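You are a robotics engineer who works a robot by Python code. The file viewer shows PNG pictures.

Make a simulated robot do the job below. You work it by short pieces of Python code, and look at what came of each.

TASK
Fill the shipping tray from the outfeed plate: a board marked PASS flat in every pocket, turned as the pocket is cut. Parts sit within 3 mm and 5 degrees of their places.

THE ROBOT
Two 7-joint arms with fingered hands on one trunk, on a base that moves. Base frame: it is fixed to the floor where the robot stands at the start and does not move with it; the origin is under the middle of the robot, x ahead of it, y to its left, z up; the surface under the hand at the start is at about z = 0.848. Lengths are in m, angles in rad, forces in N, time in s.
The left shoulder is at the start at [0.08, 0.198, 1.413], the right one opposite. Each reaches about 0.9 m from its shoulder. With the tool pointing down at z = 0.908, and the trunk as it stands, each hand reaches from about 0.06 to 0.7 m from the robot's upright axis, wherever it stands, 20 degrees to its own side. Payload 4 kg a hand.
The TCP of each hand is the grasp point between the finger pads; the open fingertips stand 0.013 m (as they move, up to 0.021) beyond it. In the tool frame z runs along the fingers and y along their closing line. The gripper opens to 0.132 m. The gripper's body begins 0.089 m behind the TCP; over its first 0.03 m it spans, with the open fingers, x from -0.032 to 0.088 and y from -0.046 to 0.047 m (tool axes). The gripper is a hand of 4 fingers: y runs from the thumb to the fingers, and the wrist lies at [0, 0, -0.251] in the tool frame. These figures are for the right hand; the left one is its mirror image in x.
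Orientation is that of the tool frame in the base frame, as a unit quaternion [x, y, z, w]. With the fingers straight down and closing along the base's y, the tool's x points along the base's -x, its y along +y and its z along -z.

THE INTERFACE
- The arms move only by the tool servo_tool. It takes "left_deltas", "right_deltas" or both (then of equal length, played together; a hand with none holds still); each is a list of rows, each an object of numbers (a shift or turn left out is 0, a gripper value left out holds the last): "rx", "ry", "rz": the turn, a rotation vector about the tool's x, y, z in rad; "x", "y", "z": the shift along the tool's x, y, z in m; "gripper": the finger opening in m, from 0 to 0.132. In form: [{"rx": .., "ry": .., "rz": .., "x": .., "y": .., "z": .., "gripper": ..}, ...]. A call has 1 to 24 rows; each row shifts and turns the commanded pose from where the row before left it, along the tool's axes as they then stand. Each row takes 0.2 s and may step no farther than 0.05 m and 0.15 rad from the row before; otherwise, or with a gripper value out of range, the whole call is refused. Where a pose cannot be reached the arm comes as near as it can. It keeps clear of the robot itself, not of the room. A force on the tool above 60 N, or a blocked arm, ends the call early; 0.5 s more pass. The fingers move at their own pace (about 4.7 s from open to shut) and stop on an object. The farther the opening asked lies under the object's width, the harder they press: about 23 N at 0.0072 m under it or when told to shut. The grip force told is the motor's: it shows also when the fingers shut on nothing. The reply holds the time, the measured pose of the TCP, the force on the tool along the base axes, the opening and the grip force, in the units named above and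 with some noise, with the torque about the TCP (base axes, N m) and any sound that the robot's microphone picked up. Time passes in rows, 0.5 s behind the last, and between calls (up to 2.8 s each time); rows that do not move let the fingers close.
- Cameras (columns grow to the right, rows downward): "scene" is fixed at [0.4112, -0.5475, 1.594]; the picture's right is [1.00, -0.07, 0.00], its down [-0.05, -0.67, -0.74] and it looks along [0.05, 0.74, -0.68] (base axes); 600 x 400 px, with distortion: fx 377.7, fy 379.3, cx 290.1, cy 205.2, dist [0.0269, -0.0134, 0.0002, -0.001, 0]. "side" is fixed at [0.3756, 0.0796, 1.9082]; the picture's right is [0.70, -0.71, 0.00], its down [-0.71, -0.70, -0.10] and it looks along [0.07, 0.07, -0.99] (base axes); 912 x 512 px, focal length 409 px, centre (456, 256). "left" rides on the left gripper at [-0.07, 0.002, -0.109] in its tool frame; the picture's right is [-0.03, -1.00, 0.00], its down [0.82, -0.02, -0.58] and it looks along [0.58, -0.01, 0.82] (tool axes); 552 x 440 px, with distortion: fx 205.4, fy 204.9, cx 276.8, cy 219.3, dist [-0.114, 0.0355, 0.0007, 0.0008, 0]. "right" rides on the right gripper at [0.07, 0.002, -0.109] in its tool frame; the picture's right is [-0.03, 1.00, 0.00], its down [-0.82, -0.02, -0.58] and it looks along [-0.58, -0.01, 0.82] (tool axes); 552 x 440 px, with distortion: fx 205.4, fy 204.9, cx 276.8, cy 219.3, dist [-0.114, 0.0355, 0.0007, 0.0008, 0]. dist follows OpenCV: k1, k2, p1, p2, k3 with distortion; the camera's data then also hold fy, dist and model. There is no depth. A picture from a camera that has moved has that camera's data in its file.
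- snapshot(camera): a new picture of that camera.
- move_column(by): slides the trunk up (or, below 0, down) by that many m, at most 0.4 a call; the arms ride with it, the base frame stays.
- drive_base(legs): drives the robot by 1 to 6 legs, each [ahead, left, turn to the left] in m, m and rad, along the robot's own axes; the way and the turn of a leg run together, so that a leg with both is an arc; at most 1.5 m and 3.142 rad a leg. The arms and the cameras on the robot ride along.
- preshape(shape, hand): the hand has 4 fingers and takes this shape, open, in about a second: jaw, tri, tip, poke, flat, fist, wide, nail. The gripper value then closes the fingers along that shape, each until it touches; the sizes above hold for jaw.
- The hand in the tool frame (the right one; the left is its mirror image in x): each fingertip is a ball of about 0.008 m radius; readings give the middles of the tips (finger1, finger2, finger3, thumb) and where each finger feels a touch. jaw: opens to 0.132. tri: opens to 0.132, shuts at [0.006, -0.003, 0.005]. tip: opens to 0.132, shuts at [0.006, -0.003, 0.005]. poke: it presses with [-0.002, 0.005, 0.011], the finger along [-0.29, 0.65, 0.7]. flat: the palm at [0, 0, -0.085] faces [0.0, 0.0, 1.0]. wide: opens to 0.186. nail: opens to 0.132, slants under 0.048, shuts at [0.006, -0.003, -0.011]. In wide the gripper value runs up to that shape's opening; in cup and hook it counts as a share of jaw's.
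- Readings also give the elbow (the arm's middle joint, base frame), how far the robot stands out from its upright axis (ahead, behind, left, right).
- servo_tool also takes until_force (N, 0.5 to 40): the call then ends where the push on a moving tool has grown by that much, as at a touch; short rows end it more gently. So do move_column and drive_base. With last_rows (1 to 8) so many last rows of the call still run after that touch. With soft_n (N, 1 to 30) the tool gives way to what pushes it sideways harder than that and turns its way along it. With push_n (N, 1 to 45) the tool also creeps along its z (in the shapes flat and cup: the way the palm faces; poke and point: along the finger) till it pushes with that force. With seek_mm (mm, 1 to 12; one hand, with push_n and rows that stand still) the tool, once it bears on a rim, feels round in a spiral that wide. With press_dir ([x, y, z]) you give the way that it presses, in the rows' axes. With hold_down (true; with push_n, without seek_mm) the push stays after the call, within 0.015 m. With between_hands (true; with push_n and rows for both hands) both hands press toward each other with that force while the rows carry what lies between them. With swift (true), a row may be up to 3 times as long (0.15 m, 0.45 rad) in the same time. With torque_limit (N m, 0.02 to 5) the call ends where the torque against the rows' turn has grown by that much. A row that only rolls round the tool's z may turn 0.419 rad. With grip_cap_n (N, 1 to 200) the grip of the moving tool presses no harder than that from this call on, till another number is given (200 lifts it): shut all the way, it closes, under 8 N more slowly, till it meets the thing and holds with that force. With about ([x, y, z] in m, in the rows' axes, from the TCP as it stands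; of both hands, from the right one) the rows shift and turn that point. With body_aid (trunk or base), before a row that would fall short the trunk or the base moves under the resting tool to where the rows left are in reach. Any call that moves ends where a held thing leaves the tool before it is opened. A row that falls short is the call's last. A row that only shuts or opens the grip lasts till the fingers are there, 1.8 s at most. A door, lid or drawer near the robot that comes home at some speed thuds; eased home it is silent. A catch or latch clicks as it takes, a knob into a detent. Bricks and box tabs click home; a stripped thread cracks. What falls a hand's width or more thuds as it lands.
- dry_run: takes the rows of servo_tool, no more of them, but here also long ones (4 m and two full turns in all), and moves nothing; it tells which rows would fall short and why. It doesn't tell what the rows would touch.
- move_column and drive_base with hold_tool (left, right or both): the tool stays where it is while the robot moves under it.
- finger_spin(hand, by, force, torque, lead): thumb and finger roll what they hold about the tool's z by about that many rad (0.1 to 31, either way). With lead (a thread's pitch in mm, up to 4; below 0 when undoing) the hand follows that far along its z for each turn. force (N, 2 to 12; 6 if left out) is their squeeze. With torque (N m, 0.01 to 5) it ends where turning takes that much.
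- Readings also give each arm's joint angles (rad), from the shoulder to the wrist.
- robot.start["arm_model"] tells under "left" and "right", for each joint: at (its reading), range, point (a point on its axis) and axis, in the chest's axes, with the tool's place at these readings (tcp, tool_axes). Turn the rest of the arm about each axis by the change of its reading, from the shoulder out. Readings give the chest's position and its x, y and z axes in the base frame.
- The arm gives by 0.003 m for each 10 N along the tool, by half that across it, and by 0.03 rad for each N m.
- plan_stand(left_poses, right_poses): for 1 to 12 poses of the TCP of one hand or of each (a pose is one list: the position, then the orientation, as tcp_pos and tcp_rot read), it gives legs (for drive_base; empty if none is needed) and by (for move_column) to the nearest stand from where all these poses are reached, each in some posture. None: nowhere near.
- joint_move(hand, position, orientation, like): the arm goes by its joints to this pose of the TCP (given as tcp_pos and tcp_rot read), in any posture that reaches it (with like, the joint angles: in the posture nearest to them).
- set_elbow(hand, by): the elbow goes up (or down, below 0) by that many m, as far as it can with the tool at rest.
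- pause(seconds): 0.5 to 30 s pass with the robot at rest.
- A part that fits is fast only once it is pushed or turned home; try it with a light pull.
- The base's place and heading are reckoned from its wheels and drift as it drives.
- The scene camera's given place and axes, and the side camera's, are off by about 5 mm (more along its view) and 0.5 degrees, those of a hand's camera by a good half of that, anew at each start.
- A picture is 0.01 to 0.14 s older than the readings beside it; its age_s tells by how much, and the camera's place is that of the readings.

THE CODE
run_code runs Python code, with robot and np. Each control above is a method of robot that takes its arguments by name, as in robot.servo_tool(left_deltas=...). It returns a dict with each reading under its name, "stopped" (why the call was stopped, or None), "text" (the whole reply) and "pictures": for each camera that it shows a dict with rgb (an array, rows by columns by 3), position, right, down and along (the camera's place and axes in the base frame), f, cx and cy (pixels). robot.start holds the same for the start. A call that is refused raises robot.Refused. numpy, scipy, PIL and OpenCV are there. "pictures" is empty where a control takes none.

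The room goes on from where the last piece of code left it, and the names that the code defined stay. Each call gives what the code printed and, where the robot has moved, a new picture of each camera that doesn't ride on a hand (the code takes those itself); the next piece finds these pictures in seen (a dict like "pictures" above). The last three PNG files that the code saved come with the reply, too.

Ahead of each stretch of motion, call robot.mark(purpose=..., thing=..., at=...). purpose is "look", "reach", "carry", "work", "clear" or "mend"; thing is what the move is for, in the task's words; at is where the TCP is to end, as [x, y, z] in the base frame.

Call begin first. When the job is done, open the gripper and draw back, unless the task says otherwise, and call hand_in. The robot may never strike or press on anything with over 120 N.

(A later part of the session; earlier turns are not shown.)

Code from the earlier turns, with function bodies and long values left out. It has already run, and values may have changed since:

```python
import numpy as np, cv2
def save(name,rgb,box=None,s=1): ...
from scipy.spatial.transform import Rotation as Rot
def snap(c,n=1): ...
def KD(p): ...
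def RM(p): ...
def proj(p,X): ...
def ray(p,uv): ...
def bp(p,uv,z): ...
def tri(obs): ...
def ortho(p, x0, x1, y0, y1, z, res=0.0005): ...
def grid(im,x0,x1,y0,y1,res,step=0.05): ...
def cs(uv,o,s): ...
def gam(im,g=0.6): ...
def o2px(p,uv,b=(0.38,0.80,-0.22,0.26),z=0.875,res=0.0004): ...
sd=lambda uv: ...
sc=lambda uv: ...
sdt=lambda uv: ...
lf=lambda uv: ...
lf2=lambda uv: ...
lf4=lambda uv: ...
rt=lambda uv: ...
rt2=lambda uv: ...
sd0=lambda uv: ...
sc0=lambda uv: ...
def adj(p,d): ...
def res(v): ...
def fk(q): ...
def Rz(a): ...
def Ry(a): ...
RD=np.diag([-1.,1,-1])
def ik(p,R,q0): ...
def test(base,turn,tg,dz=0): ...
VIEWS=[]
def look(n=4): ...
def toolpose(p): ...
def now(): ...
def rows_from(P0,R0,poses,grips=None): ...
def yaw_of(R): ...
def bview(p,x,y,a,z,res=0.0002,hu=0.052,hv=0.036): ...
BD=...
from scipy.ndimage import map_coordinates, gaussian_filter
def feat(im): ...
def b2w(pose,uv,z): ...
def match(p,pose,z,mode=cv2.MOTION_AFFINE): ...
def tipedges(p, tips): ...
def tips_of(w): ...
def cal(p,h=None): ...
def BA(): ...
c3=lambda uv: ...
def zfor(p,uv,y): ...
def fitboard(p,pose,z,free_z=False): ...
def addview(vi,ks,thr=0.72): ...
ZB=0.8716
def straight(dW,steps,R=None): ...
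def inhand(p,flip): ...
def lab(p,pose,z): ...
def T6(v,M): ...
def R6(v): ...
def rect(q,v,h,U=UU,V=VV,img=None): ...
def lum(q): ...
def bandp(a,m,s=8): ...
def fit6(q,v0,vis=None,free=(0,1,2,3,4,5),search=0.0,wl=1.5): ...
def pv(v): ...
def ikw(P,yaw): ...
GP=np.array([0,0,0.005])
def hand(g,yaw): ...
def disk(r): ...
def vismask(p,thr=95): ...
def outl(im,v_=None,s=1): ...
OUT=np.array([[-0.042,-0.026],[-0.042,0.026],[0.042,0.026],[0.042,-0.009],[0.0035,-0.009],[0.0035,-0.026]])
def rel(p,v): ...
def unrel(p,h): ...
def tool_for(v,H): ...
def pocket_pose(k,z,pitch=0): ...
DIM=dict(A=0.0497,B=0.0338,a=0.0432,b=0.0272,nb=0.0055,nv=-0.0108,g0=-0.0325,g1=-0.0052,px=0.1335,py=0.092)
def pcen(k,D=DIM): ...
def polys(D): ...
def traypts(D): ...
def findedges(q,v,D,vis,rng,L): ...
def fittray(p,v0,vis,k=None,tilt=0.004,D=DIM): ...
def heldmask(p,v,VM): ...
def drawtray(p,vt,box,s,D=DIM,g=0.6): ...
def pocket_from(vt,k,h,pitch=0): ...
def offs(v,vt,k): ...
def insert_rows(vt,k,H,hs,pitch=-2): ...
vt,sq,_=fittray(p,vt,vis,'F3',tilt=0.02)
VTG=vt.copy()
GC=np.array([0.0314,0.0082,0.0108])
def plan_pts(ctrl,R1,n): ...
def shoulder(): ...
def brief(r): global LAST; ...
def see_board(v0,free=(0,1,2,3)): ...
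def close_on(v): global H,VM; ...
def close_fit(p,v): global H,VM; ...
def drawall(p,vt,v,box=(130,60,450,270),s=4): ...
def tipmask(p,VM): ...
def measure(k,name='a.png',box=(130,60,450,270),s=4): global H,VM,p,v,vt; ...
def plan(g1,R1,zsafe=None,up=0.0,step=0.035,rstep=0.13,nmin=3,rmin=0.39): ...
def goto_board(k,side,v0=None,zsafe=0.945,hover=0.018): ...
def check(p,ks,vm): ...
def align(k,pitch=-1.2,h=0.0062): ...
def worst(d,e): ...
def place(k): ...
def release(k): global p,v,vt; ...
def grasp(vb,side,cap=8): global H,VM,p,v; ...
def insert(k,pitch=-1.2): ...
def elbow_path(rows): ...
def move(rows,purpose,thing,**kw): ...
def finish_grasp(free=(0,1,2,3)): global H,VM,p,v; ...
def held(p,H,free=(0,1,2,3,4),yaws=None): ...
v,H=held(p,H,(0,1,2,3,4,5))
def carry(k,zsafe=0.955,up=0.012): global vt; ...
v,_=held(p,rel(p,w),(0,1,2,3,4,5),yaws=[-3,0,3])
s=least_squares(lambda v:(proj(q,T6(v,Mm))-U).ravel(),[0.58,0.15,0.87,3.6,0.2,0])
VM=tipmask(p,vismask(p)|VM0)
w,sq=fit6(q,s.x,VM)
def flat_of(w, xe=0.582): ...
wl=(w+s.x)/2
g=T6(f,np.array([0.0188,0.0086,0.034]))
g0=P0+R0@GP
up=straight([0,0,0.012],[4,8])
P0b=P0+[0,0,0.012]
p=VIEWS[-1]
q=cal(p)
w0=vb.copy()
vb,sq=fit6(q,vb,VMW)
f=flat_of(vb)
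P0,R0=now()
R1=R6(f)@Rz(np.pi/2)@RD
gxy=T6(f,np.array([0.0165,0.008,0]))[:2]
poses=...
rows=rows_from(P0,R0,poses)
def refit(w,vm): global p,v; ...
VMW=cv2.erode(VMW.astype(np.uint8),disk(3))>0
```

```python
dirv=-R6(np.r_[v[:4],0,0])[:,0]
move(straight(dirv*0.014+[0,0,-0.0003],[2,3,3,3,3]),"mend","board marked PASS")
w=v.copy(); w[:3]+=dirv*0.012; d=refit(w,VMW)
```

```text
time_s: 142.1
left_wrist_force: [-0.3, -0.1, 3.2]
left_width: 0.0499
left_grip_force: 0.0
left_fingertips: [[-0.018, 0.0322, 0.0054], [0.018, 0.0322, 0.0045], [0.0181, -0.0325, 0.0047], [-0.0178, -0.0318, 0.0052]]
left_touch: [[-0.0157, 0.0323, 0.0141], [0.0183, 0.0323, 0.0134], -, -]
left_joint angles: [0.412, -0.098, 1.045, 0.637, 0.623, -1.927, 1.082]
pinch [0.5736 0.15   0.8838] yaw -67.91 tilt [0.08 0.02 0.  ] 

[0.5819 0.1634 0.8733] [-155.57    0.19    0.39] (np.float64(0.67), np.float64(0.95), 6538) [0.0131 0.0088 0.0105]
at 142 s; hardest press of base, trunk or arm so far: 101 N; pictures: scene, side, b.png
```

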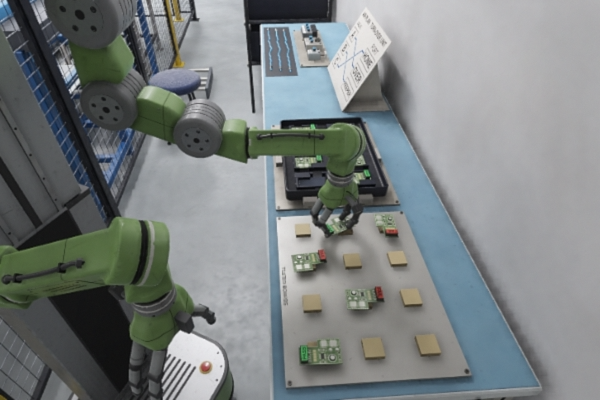

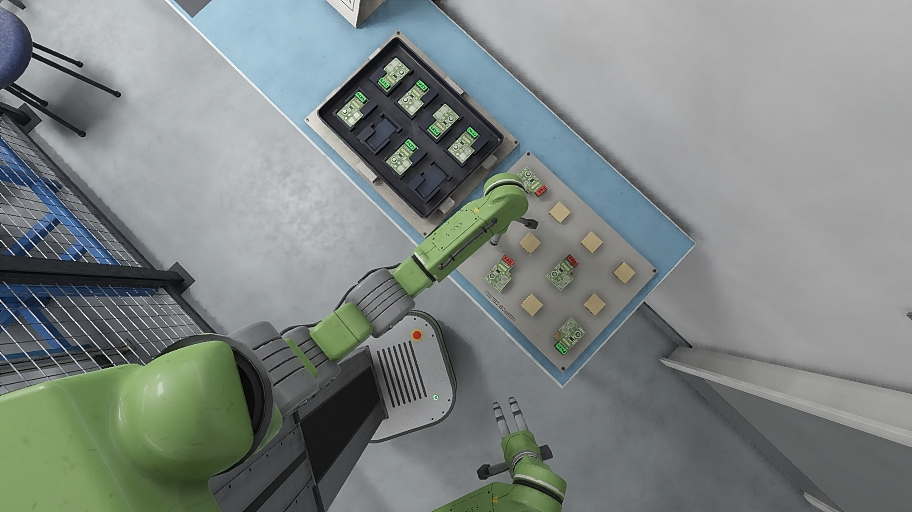

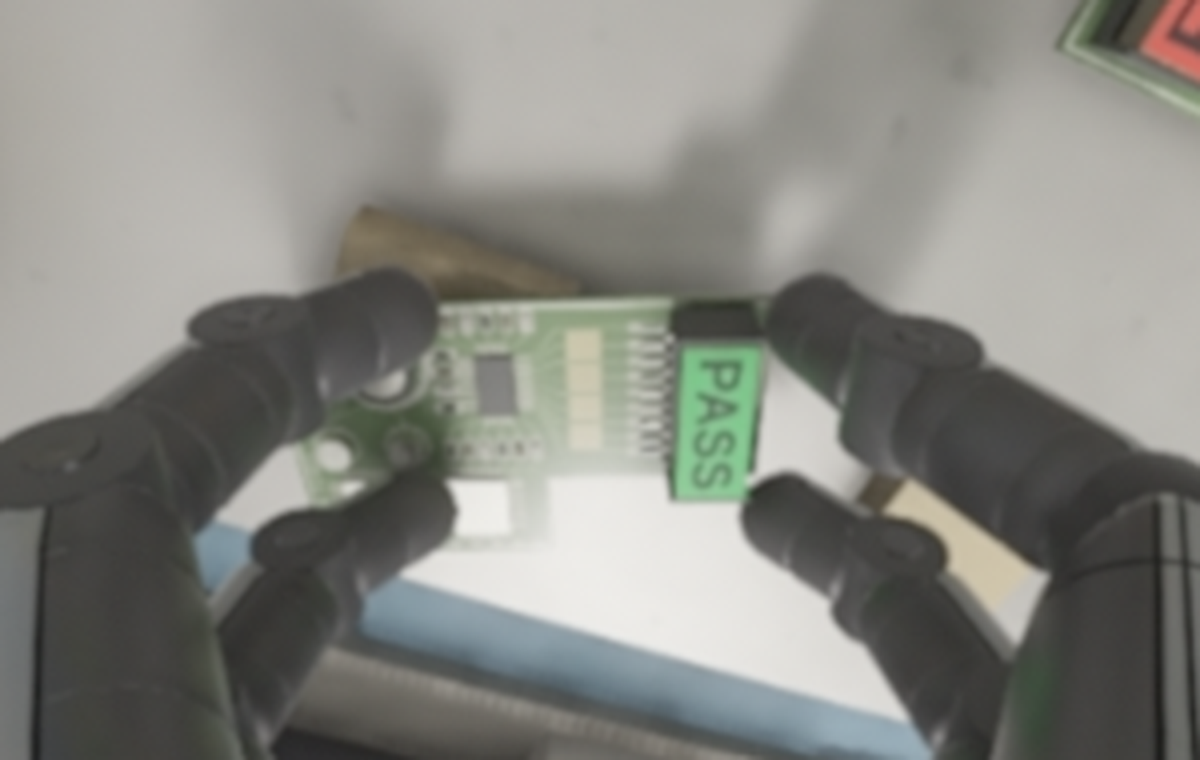

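```python
move(straight([0.018,0.003,0],[2.5,4,4,4,3.5]),"mend","board marked PASS")
w=v.copy(); w[:2]+=[0.017,0.003]; d=refit(w,VMW)
```

```text
time_s: 143.6
left_wrist_force: [0.3, -0.6, 0.9]
left_width: 0.0497
left_grip_force: 0.0
left_fingertips: [[-0.0178, 0.0335, 0.0047], [0.018, 0.0322, 0.0045], [0.0181, -0.0325, 0.0047], [-0.0178, -0.0318, 0.0052]]
left_touch: [-, [0.0186, 0.0331, 0.0144], -, -]
left_joint angles: [0.424, -0.003, 0.99, 0.585, 0.613, -1.908, 1.061]
pinch [0.5912 0.1536 0.8834] yaw -67.93 tilt [0.01 0.04 0.  ] 

[0.6    0.167  0.8724] [-155.65    0.22    0.39] (np.float64(0.67), np.float64(0.96), 6480) [0.0135 0.0087 0.011 ]
at 144 s; hardest press of base, trunk or arm so far: 101 N; pictures: scene, side, b.png
```

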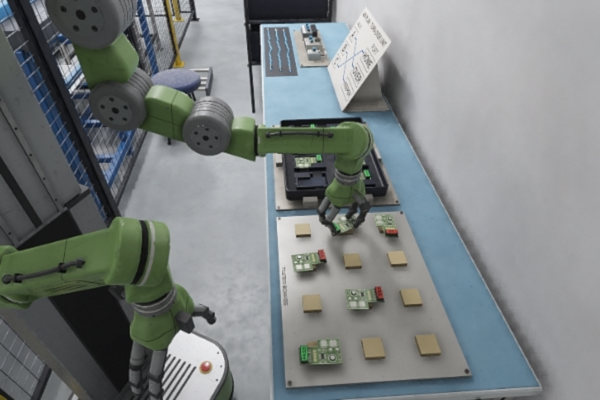

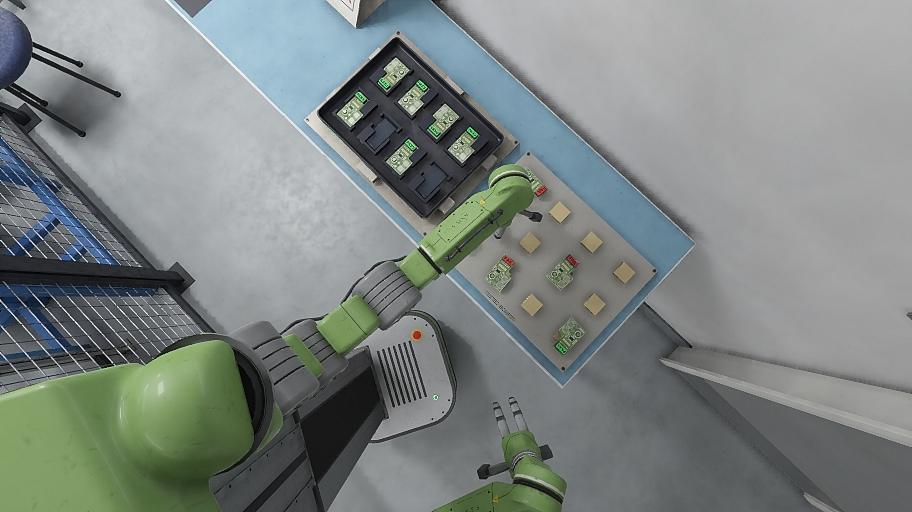

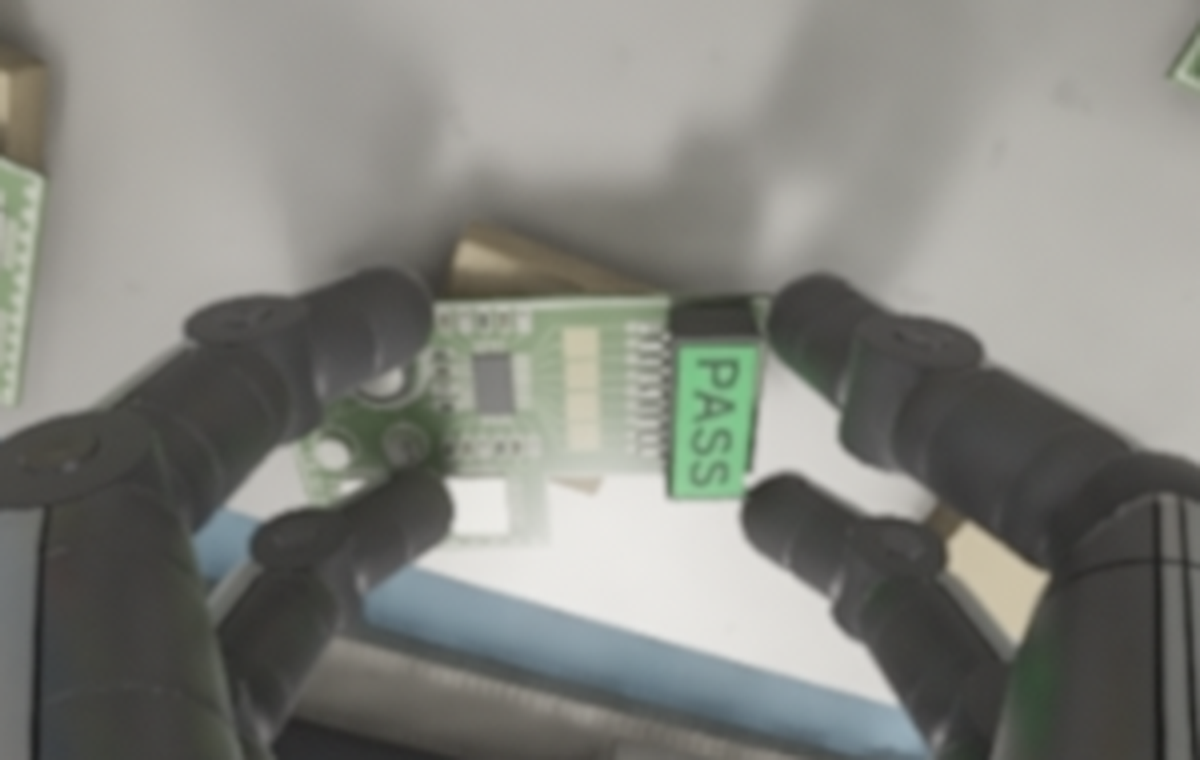

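```python
f=np.r_[v[:4],0,0]; P0,R0=now(); R1=R6(f)@Rz(np.pi/2)@RD
poses=[(T6(f,np.array(c))-R_@GP,R_) for c,R_ in [((0.014,0.0087,0.014),R0),((0.017,0.0087,0.0185),R0),((0.022,0.0088,0.021),R1),((0.027,0.0089,0.022),R1),((0.0303,0.009,0.022),R1),((0.0313,0.009,0.0215),R1)]]
rows=rows_from(P0,R0,poses); rows[3]['gripper']=0.028
move(rows,"reach","board marked PASS"); vb=see_board(f)
```

```text
time_s: 145.3
left_wrist_force: [-0.6, 0.1, 0.4]
left_width: 0.0291
left_grip_force: 0.0
left_fingertips: [[-0.0182, 0.019, 0.0045], [0.018, 0.0184, 0.0035], [0.0181, -0.0201, 0.0039], [-0.0181, -0.0219, 0.0054]]
left_joint angles: [0.401, -0.099, 1.08, 0.623, 0.637, -1.955, 1.145]
pinch [0.5744 0.1447 0.8935] yaw -65.73 tilt [-0.02  0.09 -0.  ] 

board [0.5996 0.1669 0.8722] [-156.28    0.      0.  ] (np.float64(0.69), np.float64(0.96), 3275) grasp [0.5742 0.1468 0.883 ]
at 145 s; hardest press of base, trunk or arm so far: 101 N; pictures: scene, side, a.png
```

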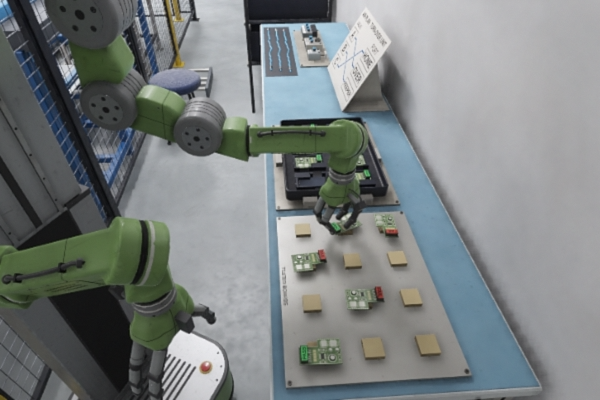

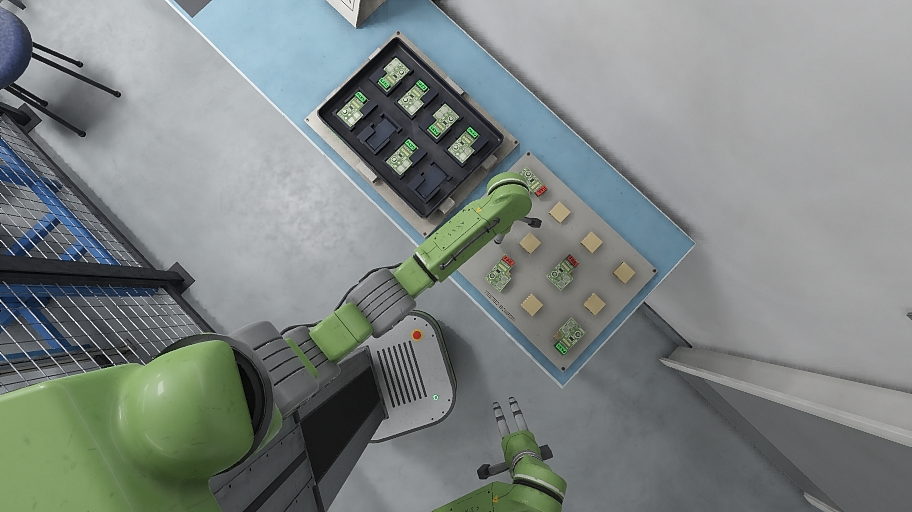

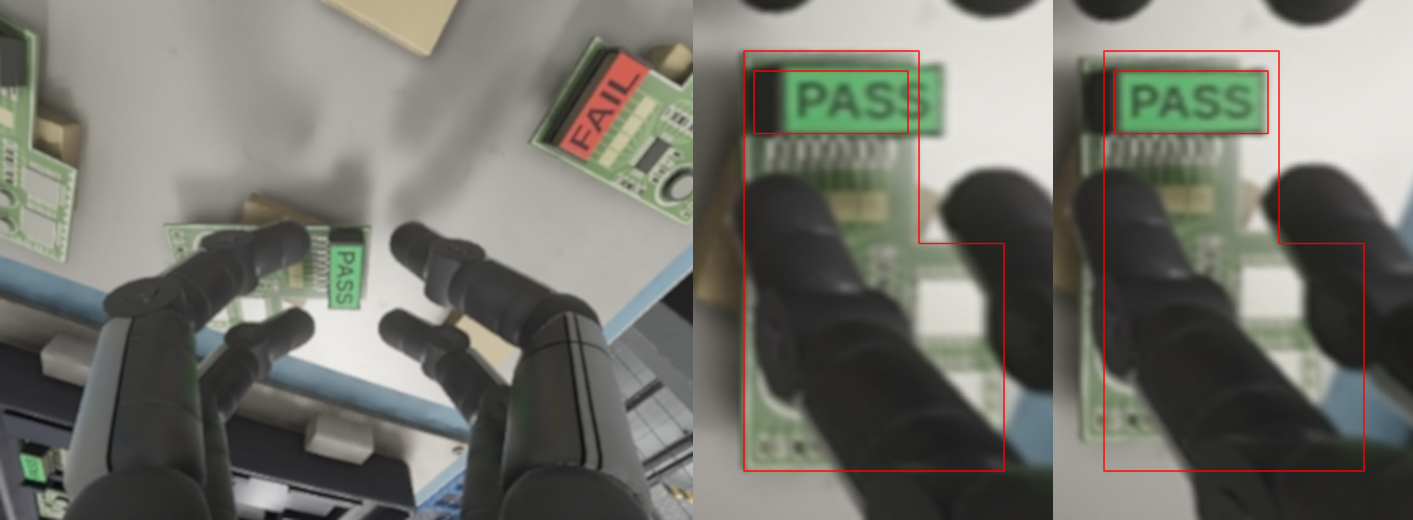

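```python
def descend(vb,side,opening=None):
    global v
    P0,R0=now(); R1=R6(vb)@Rz(side*np.pi/2)@RD; gc=np.array([0.0313,0.0087,0.0108])
    if np.linalg.norm(Rot.from_matrix(R0.T@R1).as_rotvec())<np.radians(0.9): R1=R0
    h0=(R6(vb).T@(P0+R0@GP-vb[:3]))[2]-gc[2]
    poses=[(T6(vb,gc+[0,0,h])-R1@GP,R1) for h in [h0-0.003,(h0+0.0005)/2,0.003,0.001,-0.0005,-0.0017,-0.0028,-0.0038]]
    rows=rows_from(P0,R0,poses)
    if opening: rows[0]['gripper']=opening
    move(rows,"reach","board marked PASS",until_force=1.5); v=vb.copy()
descend(vb,1,0.0325); finish_grasp()
```

```text
time_s: 146.9
left_wrist_force: [0.6, 0.1, -0.6]
left_width: 0.032
left_grip_force: 0.1
left_fingertips: [[-0.0181, 0.0237, 0.0049], [0.0185, 0.024, 0.0054], [0.0179, -0.0246, 0.0048], [-0.0179, -0.0237, 0.0054]]
left_joint angles: [0.407, -0.086, 1.049, 0.616, 0.62, -1.922, 1.124]
stopped in row 6 (left hand): the force on the tool changed by as much as was asked; the commanded pose now lies on the row's line, as far along as the tool got
pinch [0.5743 0.148  0.8823] yaw -65.76 tilt [-0.04  0.08 -0.  ] 

down [0.5986 0.1682 0.8712] [-156.21    0.      0.  ] (np.float64(0.43), np.float64(0.96), 2404) pinch in board [0.0304 0.0086 0.0111]
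time_s: 148.7
left_wrist_force: [0.3, 0.6, -0.1]
left_mean force: [0.0, 0.07, -0.01]
left_width: 0.0091
left_grip_force: 7.9
left_fingertips: [[-0.0179, 0.0121, 0.005], [0.0181, 0.0114, 0.0048], [0.0179, -0.0119, 0.0048], [-0.019, -0.0105, 0.005]]
left_touch: [[-0.0151, 0.0086, 0.0052], [0.016, 0.0068, 0.0045], [0.0156, -0.0065, 0.0047], [-0.0163, -0.0059, 0.0046]]
left_joint angles: [0.407, -0.08, 1.045, 0.613, 0.62, -1.92, 1.122]
pinch [0.5775 0.1478 0.8839] yaw -65.75 tilt [-0.03  0.12 -0.  ] 

held [0.6028 0.17   0.8729] [-155.27    0.      0.  ] (np.float64(0.74), np.float64(0.94), 2738) pinch in board [0.0323 0.0096 0.0111]
at 149 s; hardest press of base, trunk or arm so far: 101 N; pictures: scene, side, b.png
```

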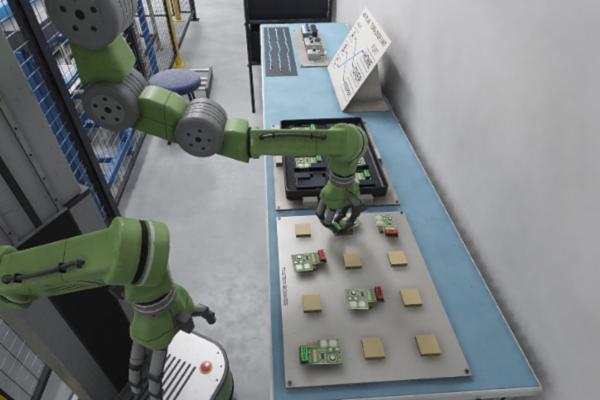

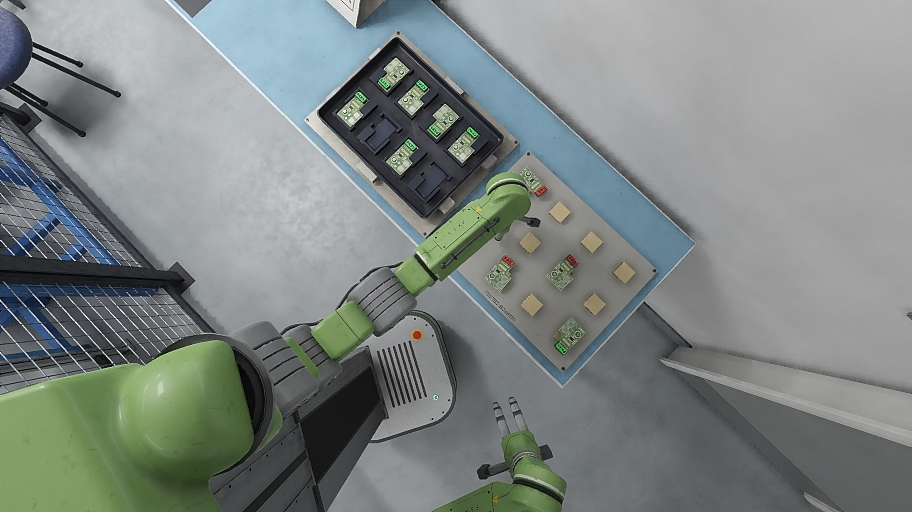

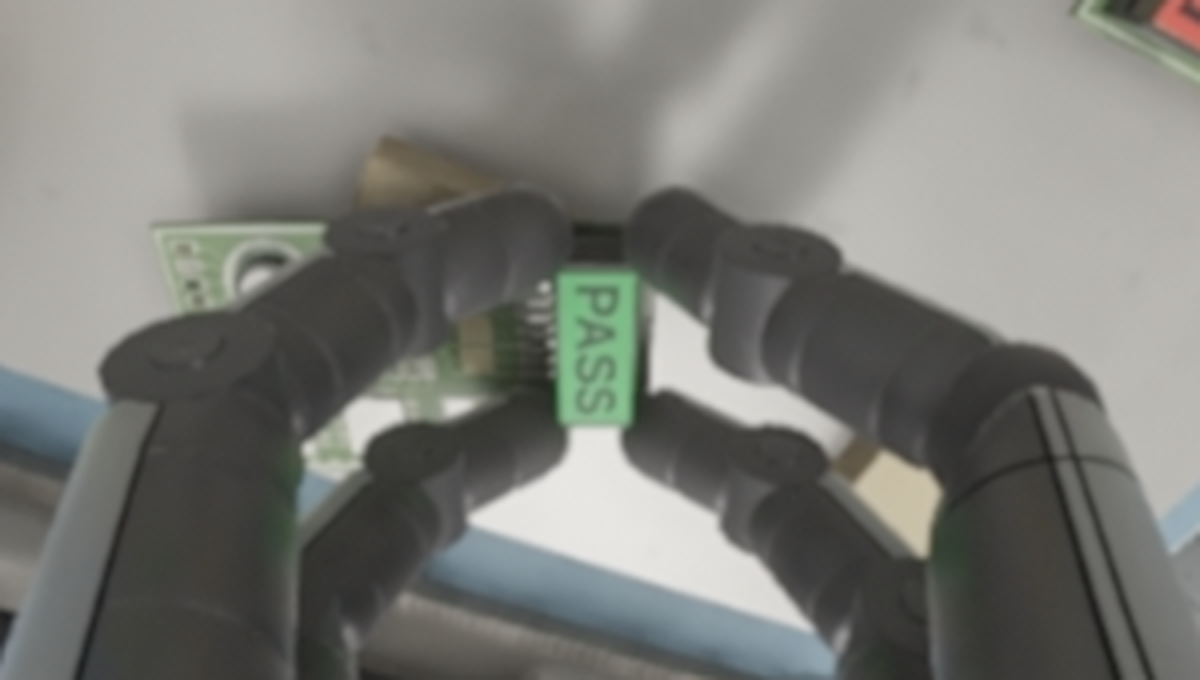

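```python
p=look(); v,H=held(p,H,(0,1,2,3))
carry('N3')
```

```text
held [0.6028 0.17   0.8729] [-155.27    0.      0.  ] (np.float64(0.74), np.float64(0.94), 2737) pinch in board [0.0323 0.0096 0.0111]
15 rows
time_s: 152.2
left_wrist_force: [1.0, -0.3, -0.4]
left_width: 0.0092
left_grip_force: 7.8
left_fingertips: [[-0.0179, 0.0121, 0.005], [0.0181, 0.0114, 0.0048], [0.0181, -0.0119, 0.0045], [-0.019, -0.0105, 0.005]]
left_touch: [[-0.0152, 0.0076, 0.0041], [0.0162, 0.0077, 0.0046], [0.0158, -0.0074, 0.0052], [-0.0159, -0.0061, 0.0048]]
left_joint angles: [1.216, 0.194, 0.819, 0.62, 0.667, -2.012, -0.061]
pinch [0.4974 0.5157 0.9082] yaw -89.85 tilt [-0.61 -0.34  0.  ] 

held [0.5295 0.5255 0.8968] [-179.33   -0.66    0.72] (np.float64(0.74), np.float64(0.95), 2708) pinch in board [0.0323 0.0096 0.0109]
tray [0.5993 0.4803 0.888 ] [ 0.1  -0.97 -1.4 ] (348, 0.4)
N3 board off pocket mm [ 2.2  1.  11. ] deg [ 0.61 -1.61 -0.69]
at 152 s; hardest press of base, trunk or arm so far: 101 N; pictures: scene, side, a.png
```

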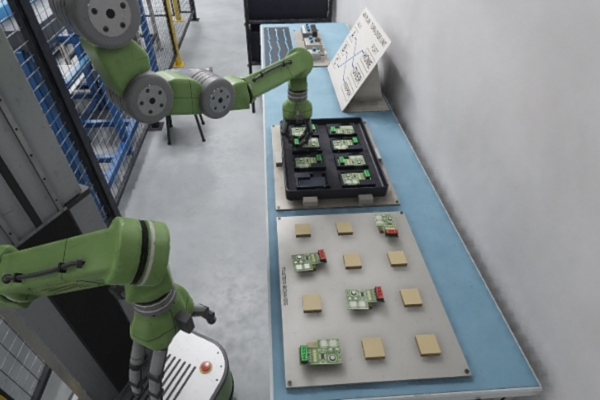

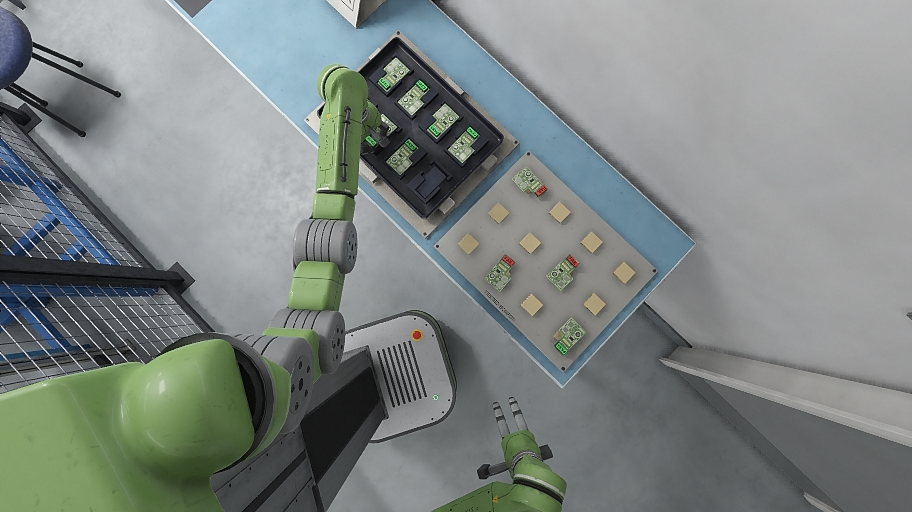

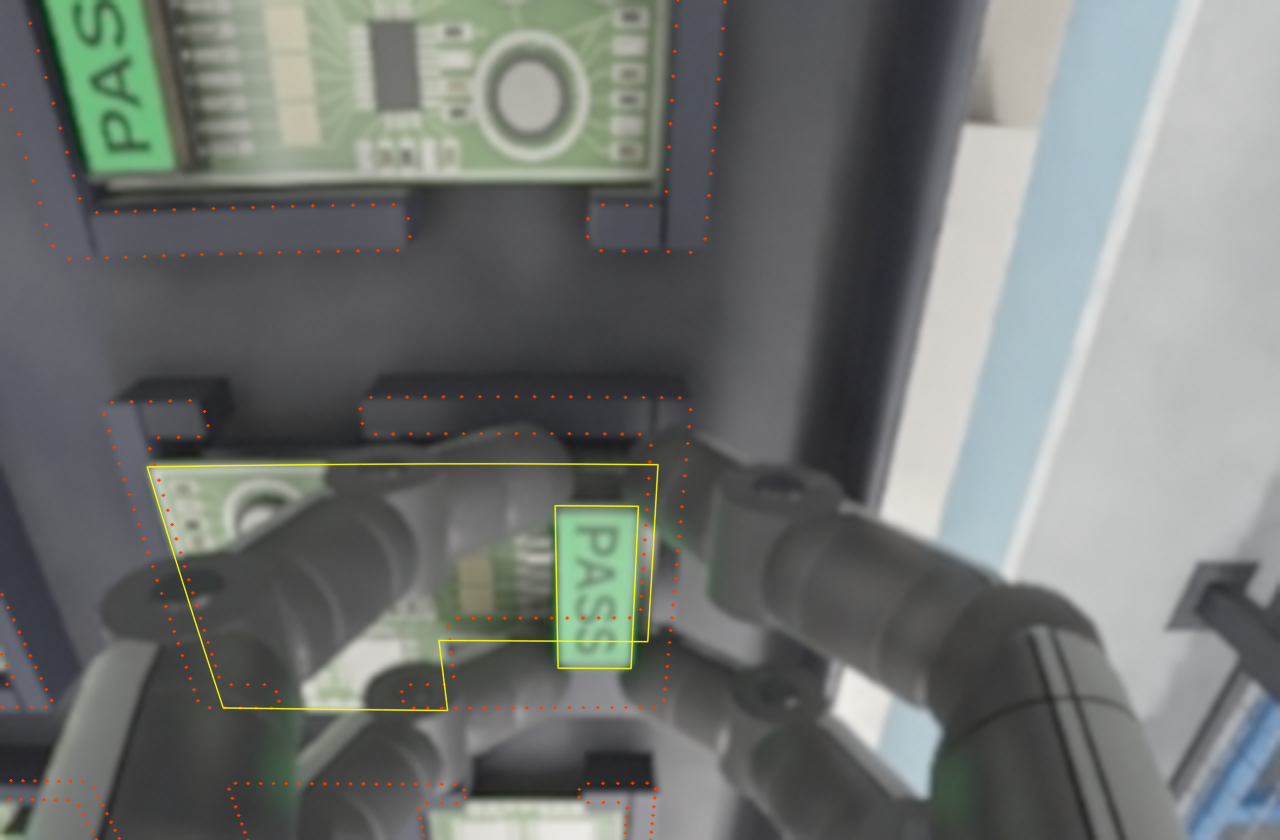

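```python
_fittray=fittray
def fittray(p,v0,vis,k=None,tilt=0.004,D=DIM):
    a=gaussian_filter(p['rgb'],(0.6,0.6,0)); br=((a[...,1]-a[...,2]>6)&(a[...,1]>60))|(a.min(2)>190)
    m=cv2.dilate(cv2.morphologyEx(br.astype(np.uint8),cv2.MORPH_CLOSE,disk(4)),disk(3))==0
    v0=np.array(v0,float)
    if k is not None:
        c=T6(v0,np.r_[pcen(k),0]); v0[4:6]=np.radians([0.03,-0.36]); v0[:3]+=c-T6(v0,np.r_[pcen(k),0])
    return _fittray(p,v0,vis&m,k,0.003,D)
vis=heldmask(p,v,VM)
for v0_ in [VTG,vt]:
    vt2,sq,_=fittray(p,v0_,vis,'N3'); print(pv(vt2),sq); offs(v,vt2,'N3')
vt=vt2; save('a.png',drawall(p,vt,v,(60,20,400,320),3.6))
```

```text
[0.5993 0.4803 0.8882] [ 0.4   0.05 -0.25] (274, 0.26)
N3 board off pocket mm [2.1 0.4 8.8] deg [ 0.27 -0.61  0.47]
[0.5993 0.4803 0.8881] [ 0.4   0.05 -0.25] (274, 0.25)
N3 board off pocket mm [2.1 0.4 8.8] deg [ 0.27 -0.61  0.47]
at 152 s; hardest press of base, trunk or arm so far: 101 N; pictures: a.png
```

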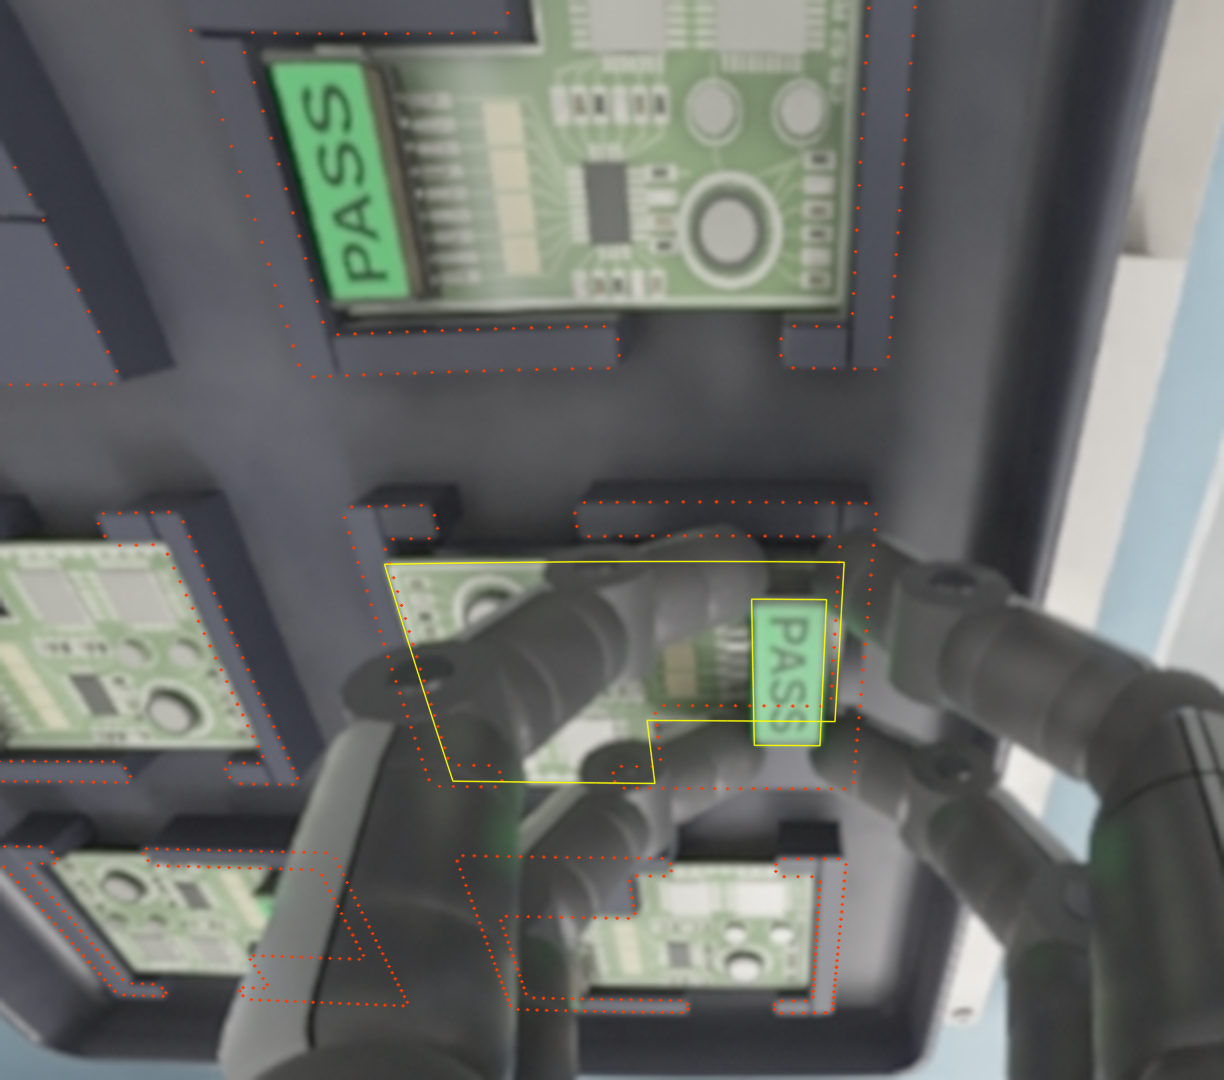

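```python
place('N3')
```

```text
N3 board off pocket mm [2.1 0.4 8.8] deg [ 0.27 -0.61  0.47]
time_s: 153.7
left_wrist_force: [-0.1, -0.8, -0.6]
left_width: 0.0092
left_grip_force: 8.0
left_fingertips: [[-0.0179, 0.0121, 0.005], [0.0181, 0.0114, 0.0048], [0.0181, -0.0119, 0.0045], [-0.019, -0.0105, 0.005]]
left_touch: [[-0.0146, 0.0079, 0.0052], [0.0154, 0.0075, 0.0042], [0.016, -0.0069, 0.005], [-0.0148, -0.0065, 0.0058]]
left_joint angles: [1.211, 0.194, 0.81, 0.621, 0.653, -2.0, -0.063]
pinch [0.4984 0.5154 0.9032] yaw -89.91 tilt [-0.79  0.12 -0.  ] 

held [0.5305 0.5253 0.8918] [-179.45   -0.74    0.28] (np.float64(0.75), np.float64(0.95), 2710) pinch in board [0.0323 0.0096 0.0109]
tray [0.6    0.4801 0.8864] [ 0.35  0.04 -0.23] (260, 0.27)
N3 board off pocket mm [1.8 0.4 5.5] deg [ 0.2  -0.69  0.05]
N3 board off pocket mm [1.8 0.4 5.5] deg [ 0.2  -0.69  0.05]
time_s: 155.5
left_wrist_force: [0.5, -0.5, 1.4]
left_width: 0.0093
left_grip_force: 7.8
left_fingertips: [[-0.0179, 0.0121, 0.005], [0.018, 0.0116, 0.0044], [0.0181, -0.0119, 0.0045], [-0.0181, -0.0109, 0.0055]]
left_touch: [[-0.0152, 0.0086, 0.0048], [0.0157, 0.0071, 0.005], [0.0163, -0.0078, 0.0052], [-0.0155, -0.0073, 0.0068]]
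left_joint angles: [1.21, 0.211, 0.784, 0.611, 0.641, -1.977, -0.082]
stopped in row 7 (left hand): the force on the tool changed by as much as was asked; the commanded pose now lies on the row's line, as far along as the tool got
pinch [0.4993 0.5168 0.8976] yaw -90.37 tilt [-0.93 -0.12  0.  ] 

held [0.5315 0.5263 0.8865] [-180.15   -0.24    0.47] (np.float64(0.72), np.float64(0.94), 2732) pinch in board [0.0322 0.0097 0.0109]
tray [0.599  0.4813 0.887 ] [ 0.34 -0.02 -0.4 ] (234, 0.26)
N3 board off pocket mm [-0.1  0.6 -0.2] deg [-0.49 -0.26  0.08]
time_s: 157.2
left_wrist_force: [-1.1, 0.4, -0.7]
left_width: 0.0266
left_grip_force: 0.1
left_fingertips: [[-0.0179, 0.0208, 0.0044], [0.0177, 0.0246, 0.0065], [0.018, -0.0207, 0.0047], [-0.0183, -0.0205, 0.0051]]
left_joint angles: [1.208, 0.206, 0.794, 0.614, 0.644, -1.986, -0.077]
pinch [0.5005 0.5165 0.8989] yaw -90.42 tilt [-0.89 -0.    0.  ] 

(np.float64(0.74), np.float64(0.96), 2173)
N3 board off pocket mm [ 0.5  0.4 -4.7] deg [-0.21  0.39  0.3 ]
at 157 s; hardest press of base, trunk or arm so far: 101 N; pictures: scene, side, a.png, b.png
```

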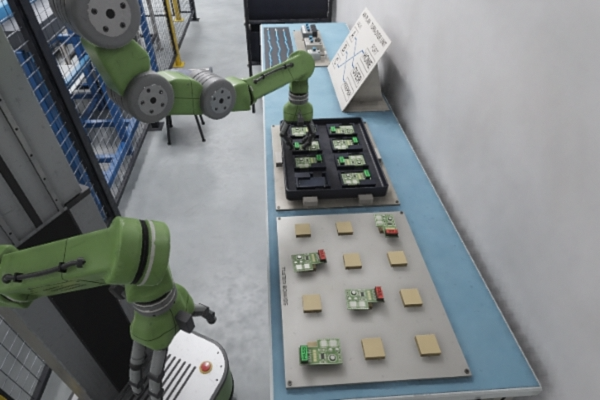

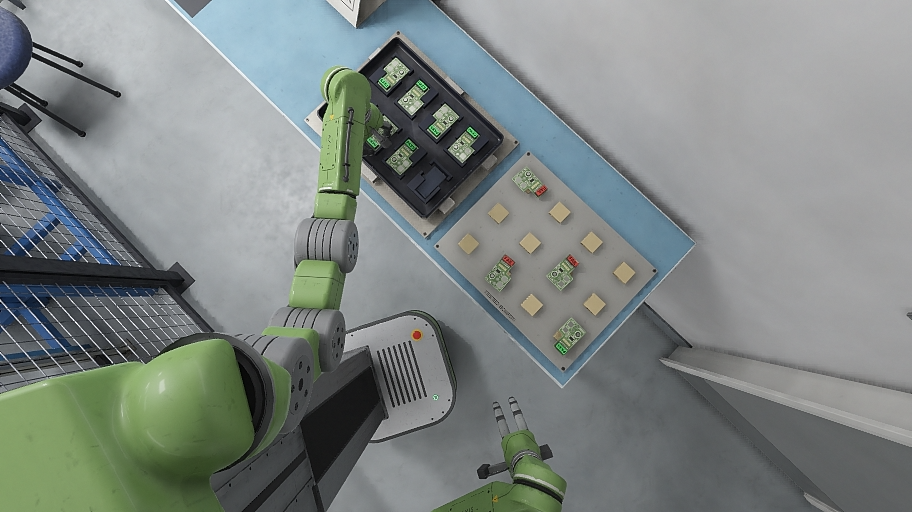

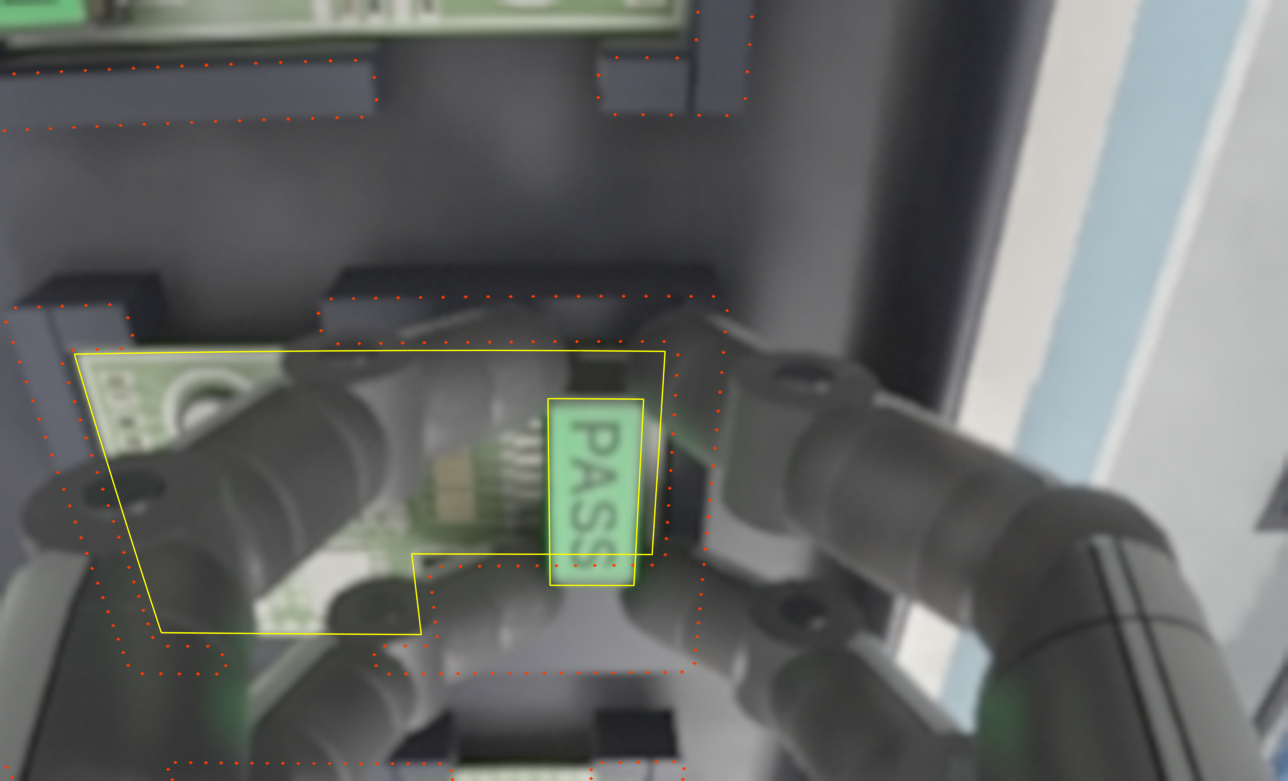

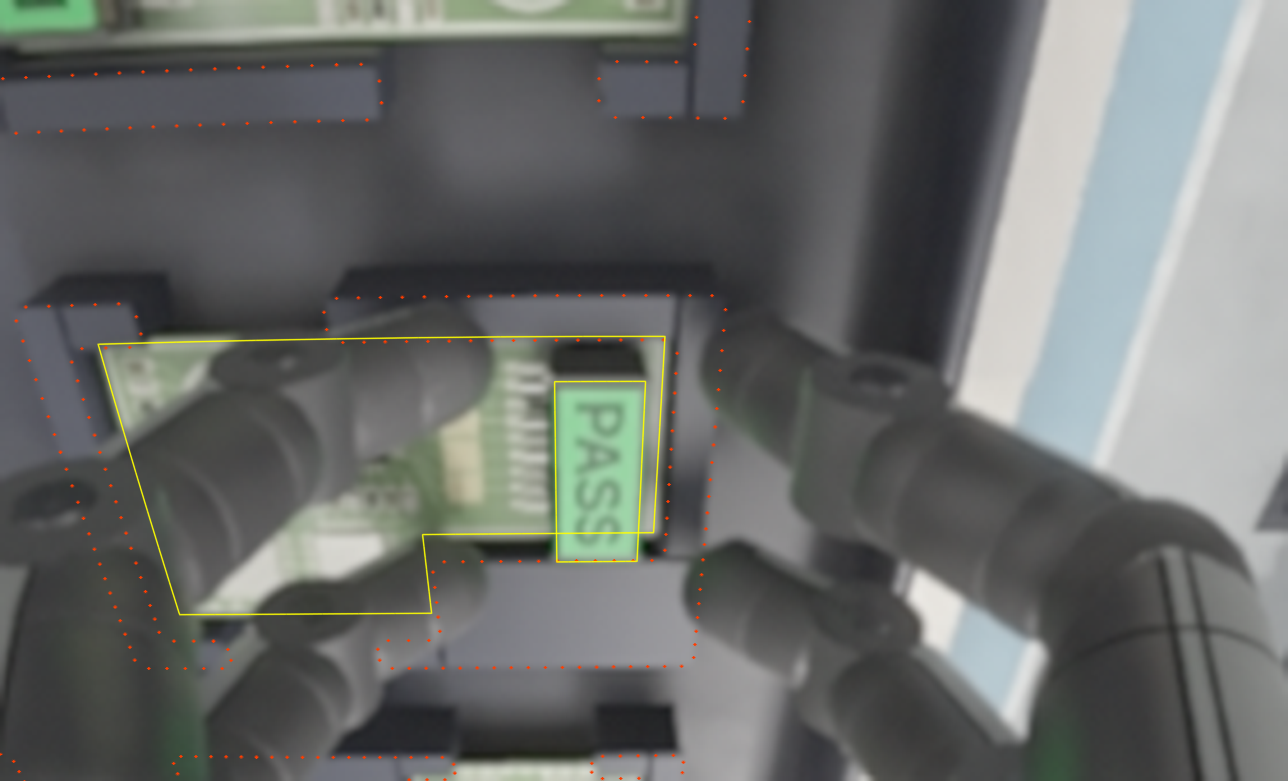

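```python
BD['B7']=[0.4953,-0.182,np.radians(178.9)]
v0=np.r_[BD['B7'][:2],ZB,BD['B7'][2],0,0]
g=T6(v0,GC+[0,0.0006,0.018]); R1=R6(v0)@Rz(np.pi/2)@RD
rows=plan(g,R1,zsafe=0.945,up=0.008,step=0.042)
E,qj=elbow_path(rows)
print(g, np.degrees(yaw_of(R1)), len(rows)); print(np.round(E,3)); print(np.round(qj,2))
print(robot.dry_run(left_deltas=rows)['text'])
```

```text
[ 0.4637 -0.1902  0.9004] -91.10000000000001 21
[[0.09  0.228]
 [0.088 0.221]
 [0.082 0.204]
 [0.074 0.189]
 [0.065 0.177]
 [0.054 0.168]
 [0.044 0.163]
 [0.034 0.16 ]
 [0.025 0.162]
 [0.019 0.166]
 [0.015 0.172]
 [0.015 0.179]
 [0.018 0.186]
 [0.025 0.193]
 [0.035 0.198]
 [0.048 0.2  ]
 [0.063 0.2  ]
 [0.08  0.197]
 [0.097 0.191]
 [0.107 0.187]
 [0.109 0.186]]
[-0.35  0.19  0.93  0.42  0.6  -1.88  1.42]
every row is in reach
left fingertips at the last pose, as now bent (base frame): [[0.484, -0.209, 0.901], [0.488, -0.173, 0.9], [0.443, -0.172, 0.901], [0.442, -0.208, 0.901]]
at 157 s; hardest press of base, trunk or arm so far: 101 N; pictures: scene, side
```

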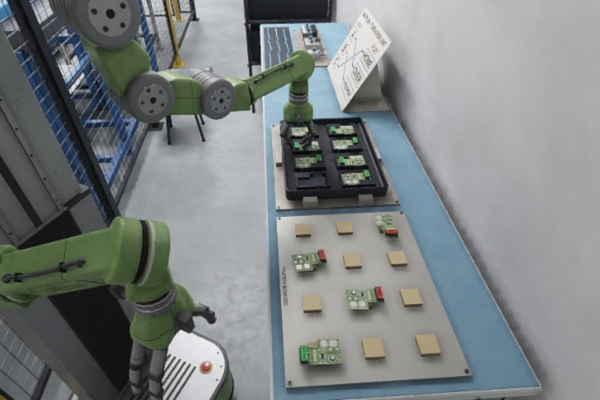

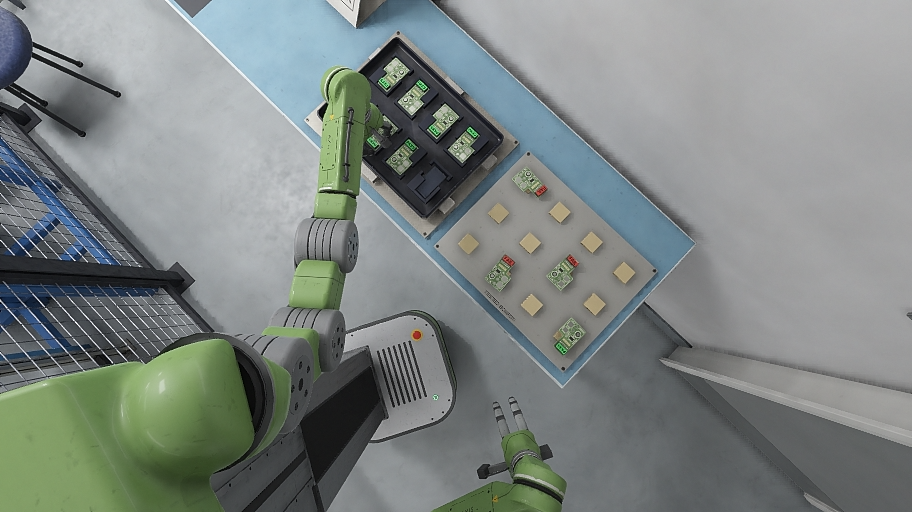

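```python
vb=goto_board('B7',1)
```

```text
21 rows
time_s: 162.4
left_wrist_force: [0.1, 0.5, -0.3]
left_width: 0.0276
left_grip_force: 0.1
left_fingertips: [[-0.0185, 0.0222, 0.0047], [0.0178, 0.0223, 0.0055], [0.0182, -0.0217, 0.0051], [-0.0177, -0.0226, 0.0045]]
left_joint angles: [-0.353, 0.175, 0.962, 0.396, 0.585, -1.85, 1.408]
pinch [ 0.4626 -0.1914  0.8997] yaw -90.93 tilt [ 0.13 -0.02 -0.  ] 

board [ 0.4952 -0.1813  0.8716] [178.63   0.     0.  ] (np.float64(0.8), np.float64(0.95), 3313) grasp [ 0.4636 -0.1887  0.8824]
at 162 s; hardest press of base, trunk or arm so far: 101 N; pictures: scene, side, a.png
```

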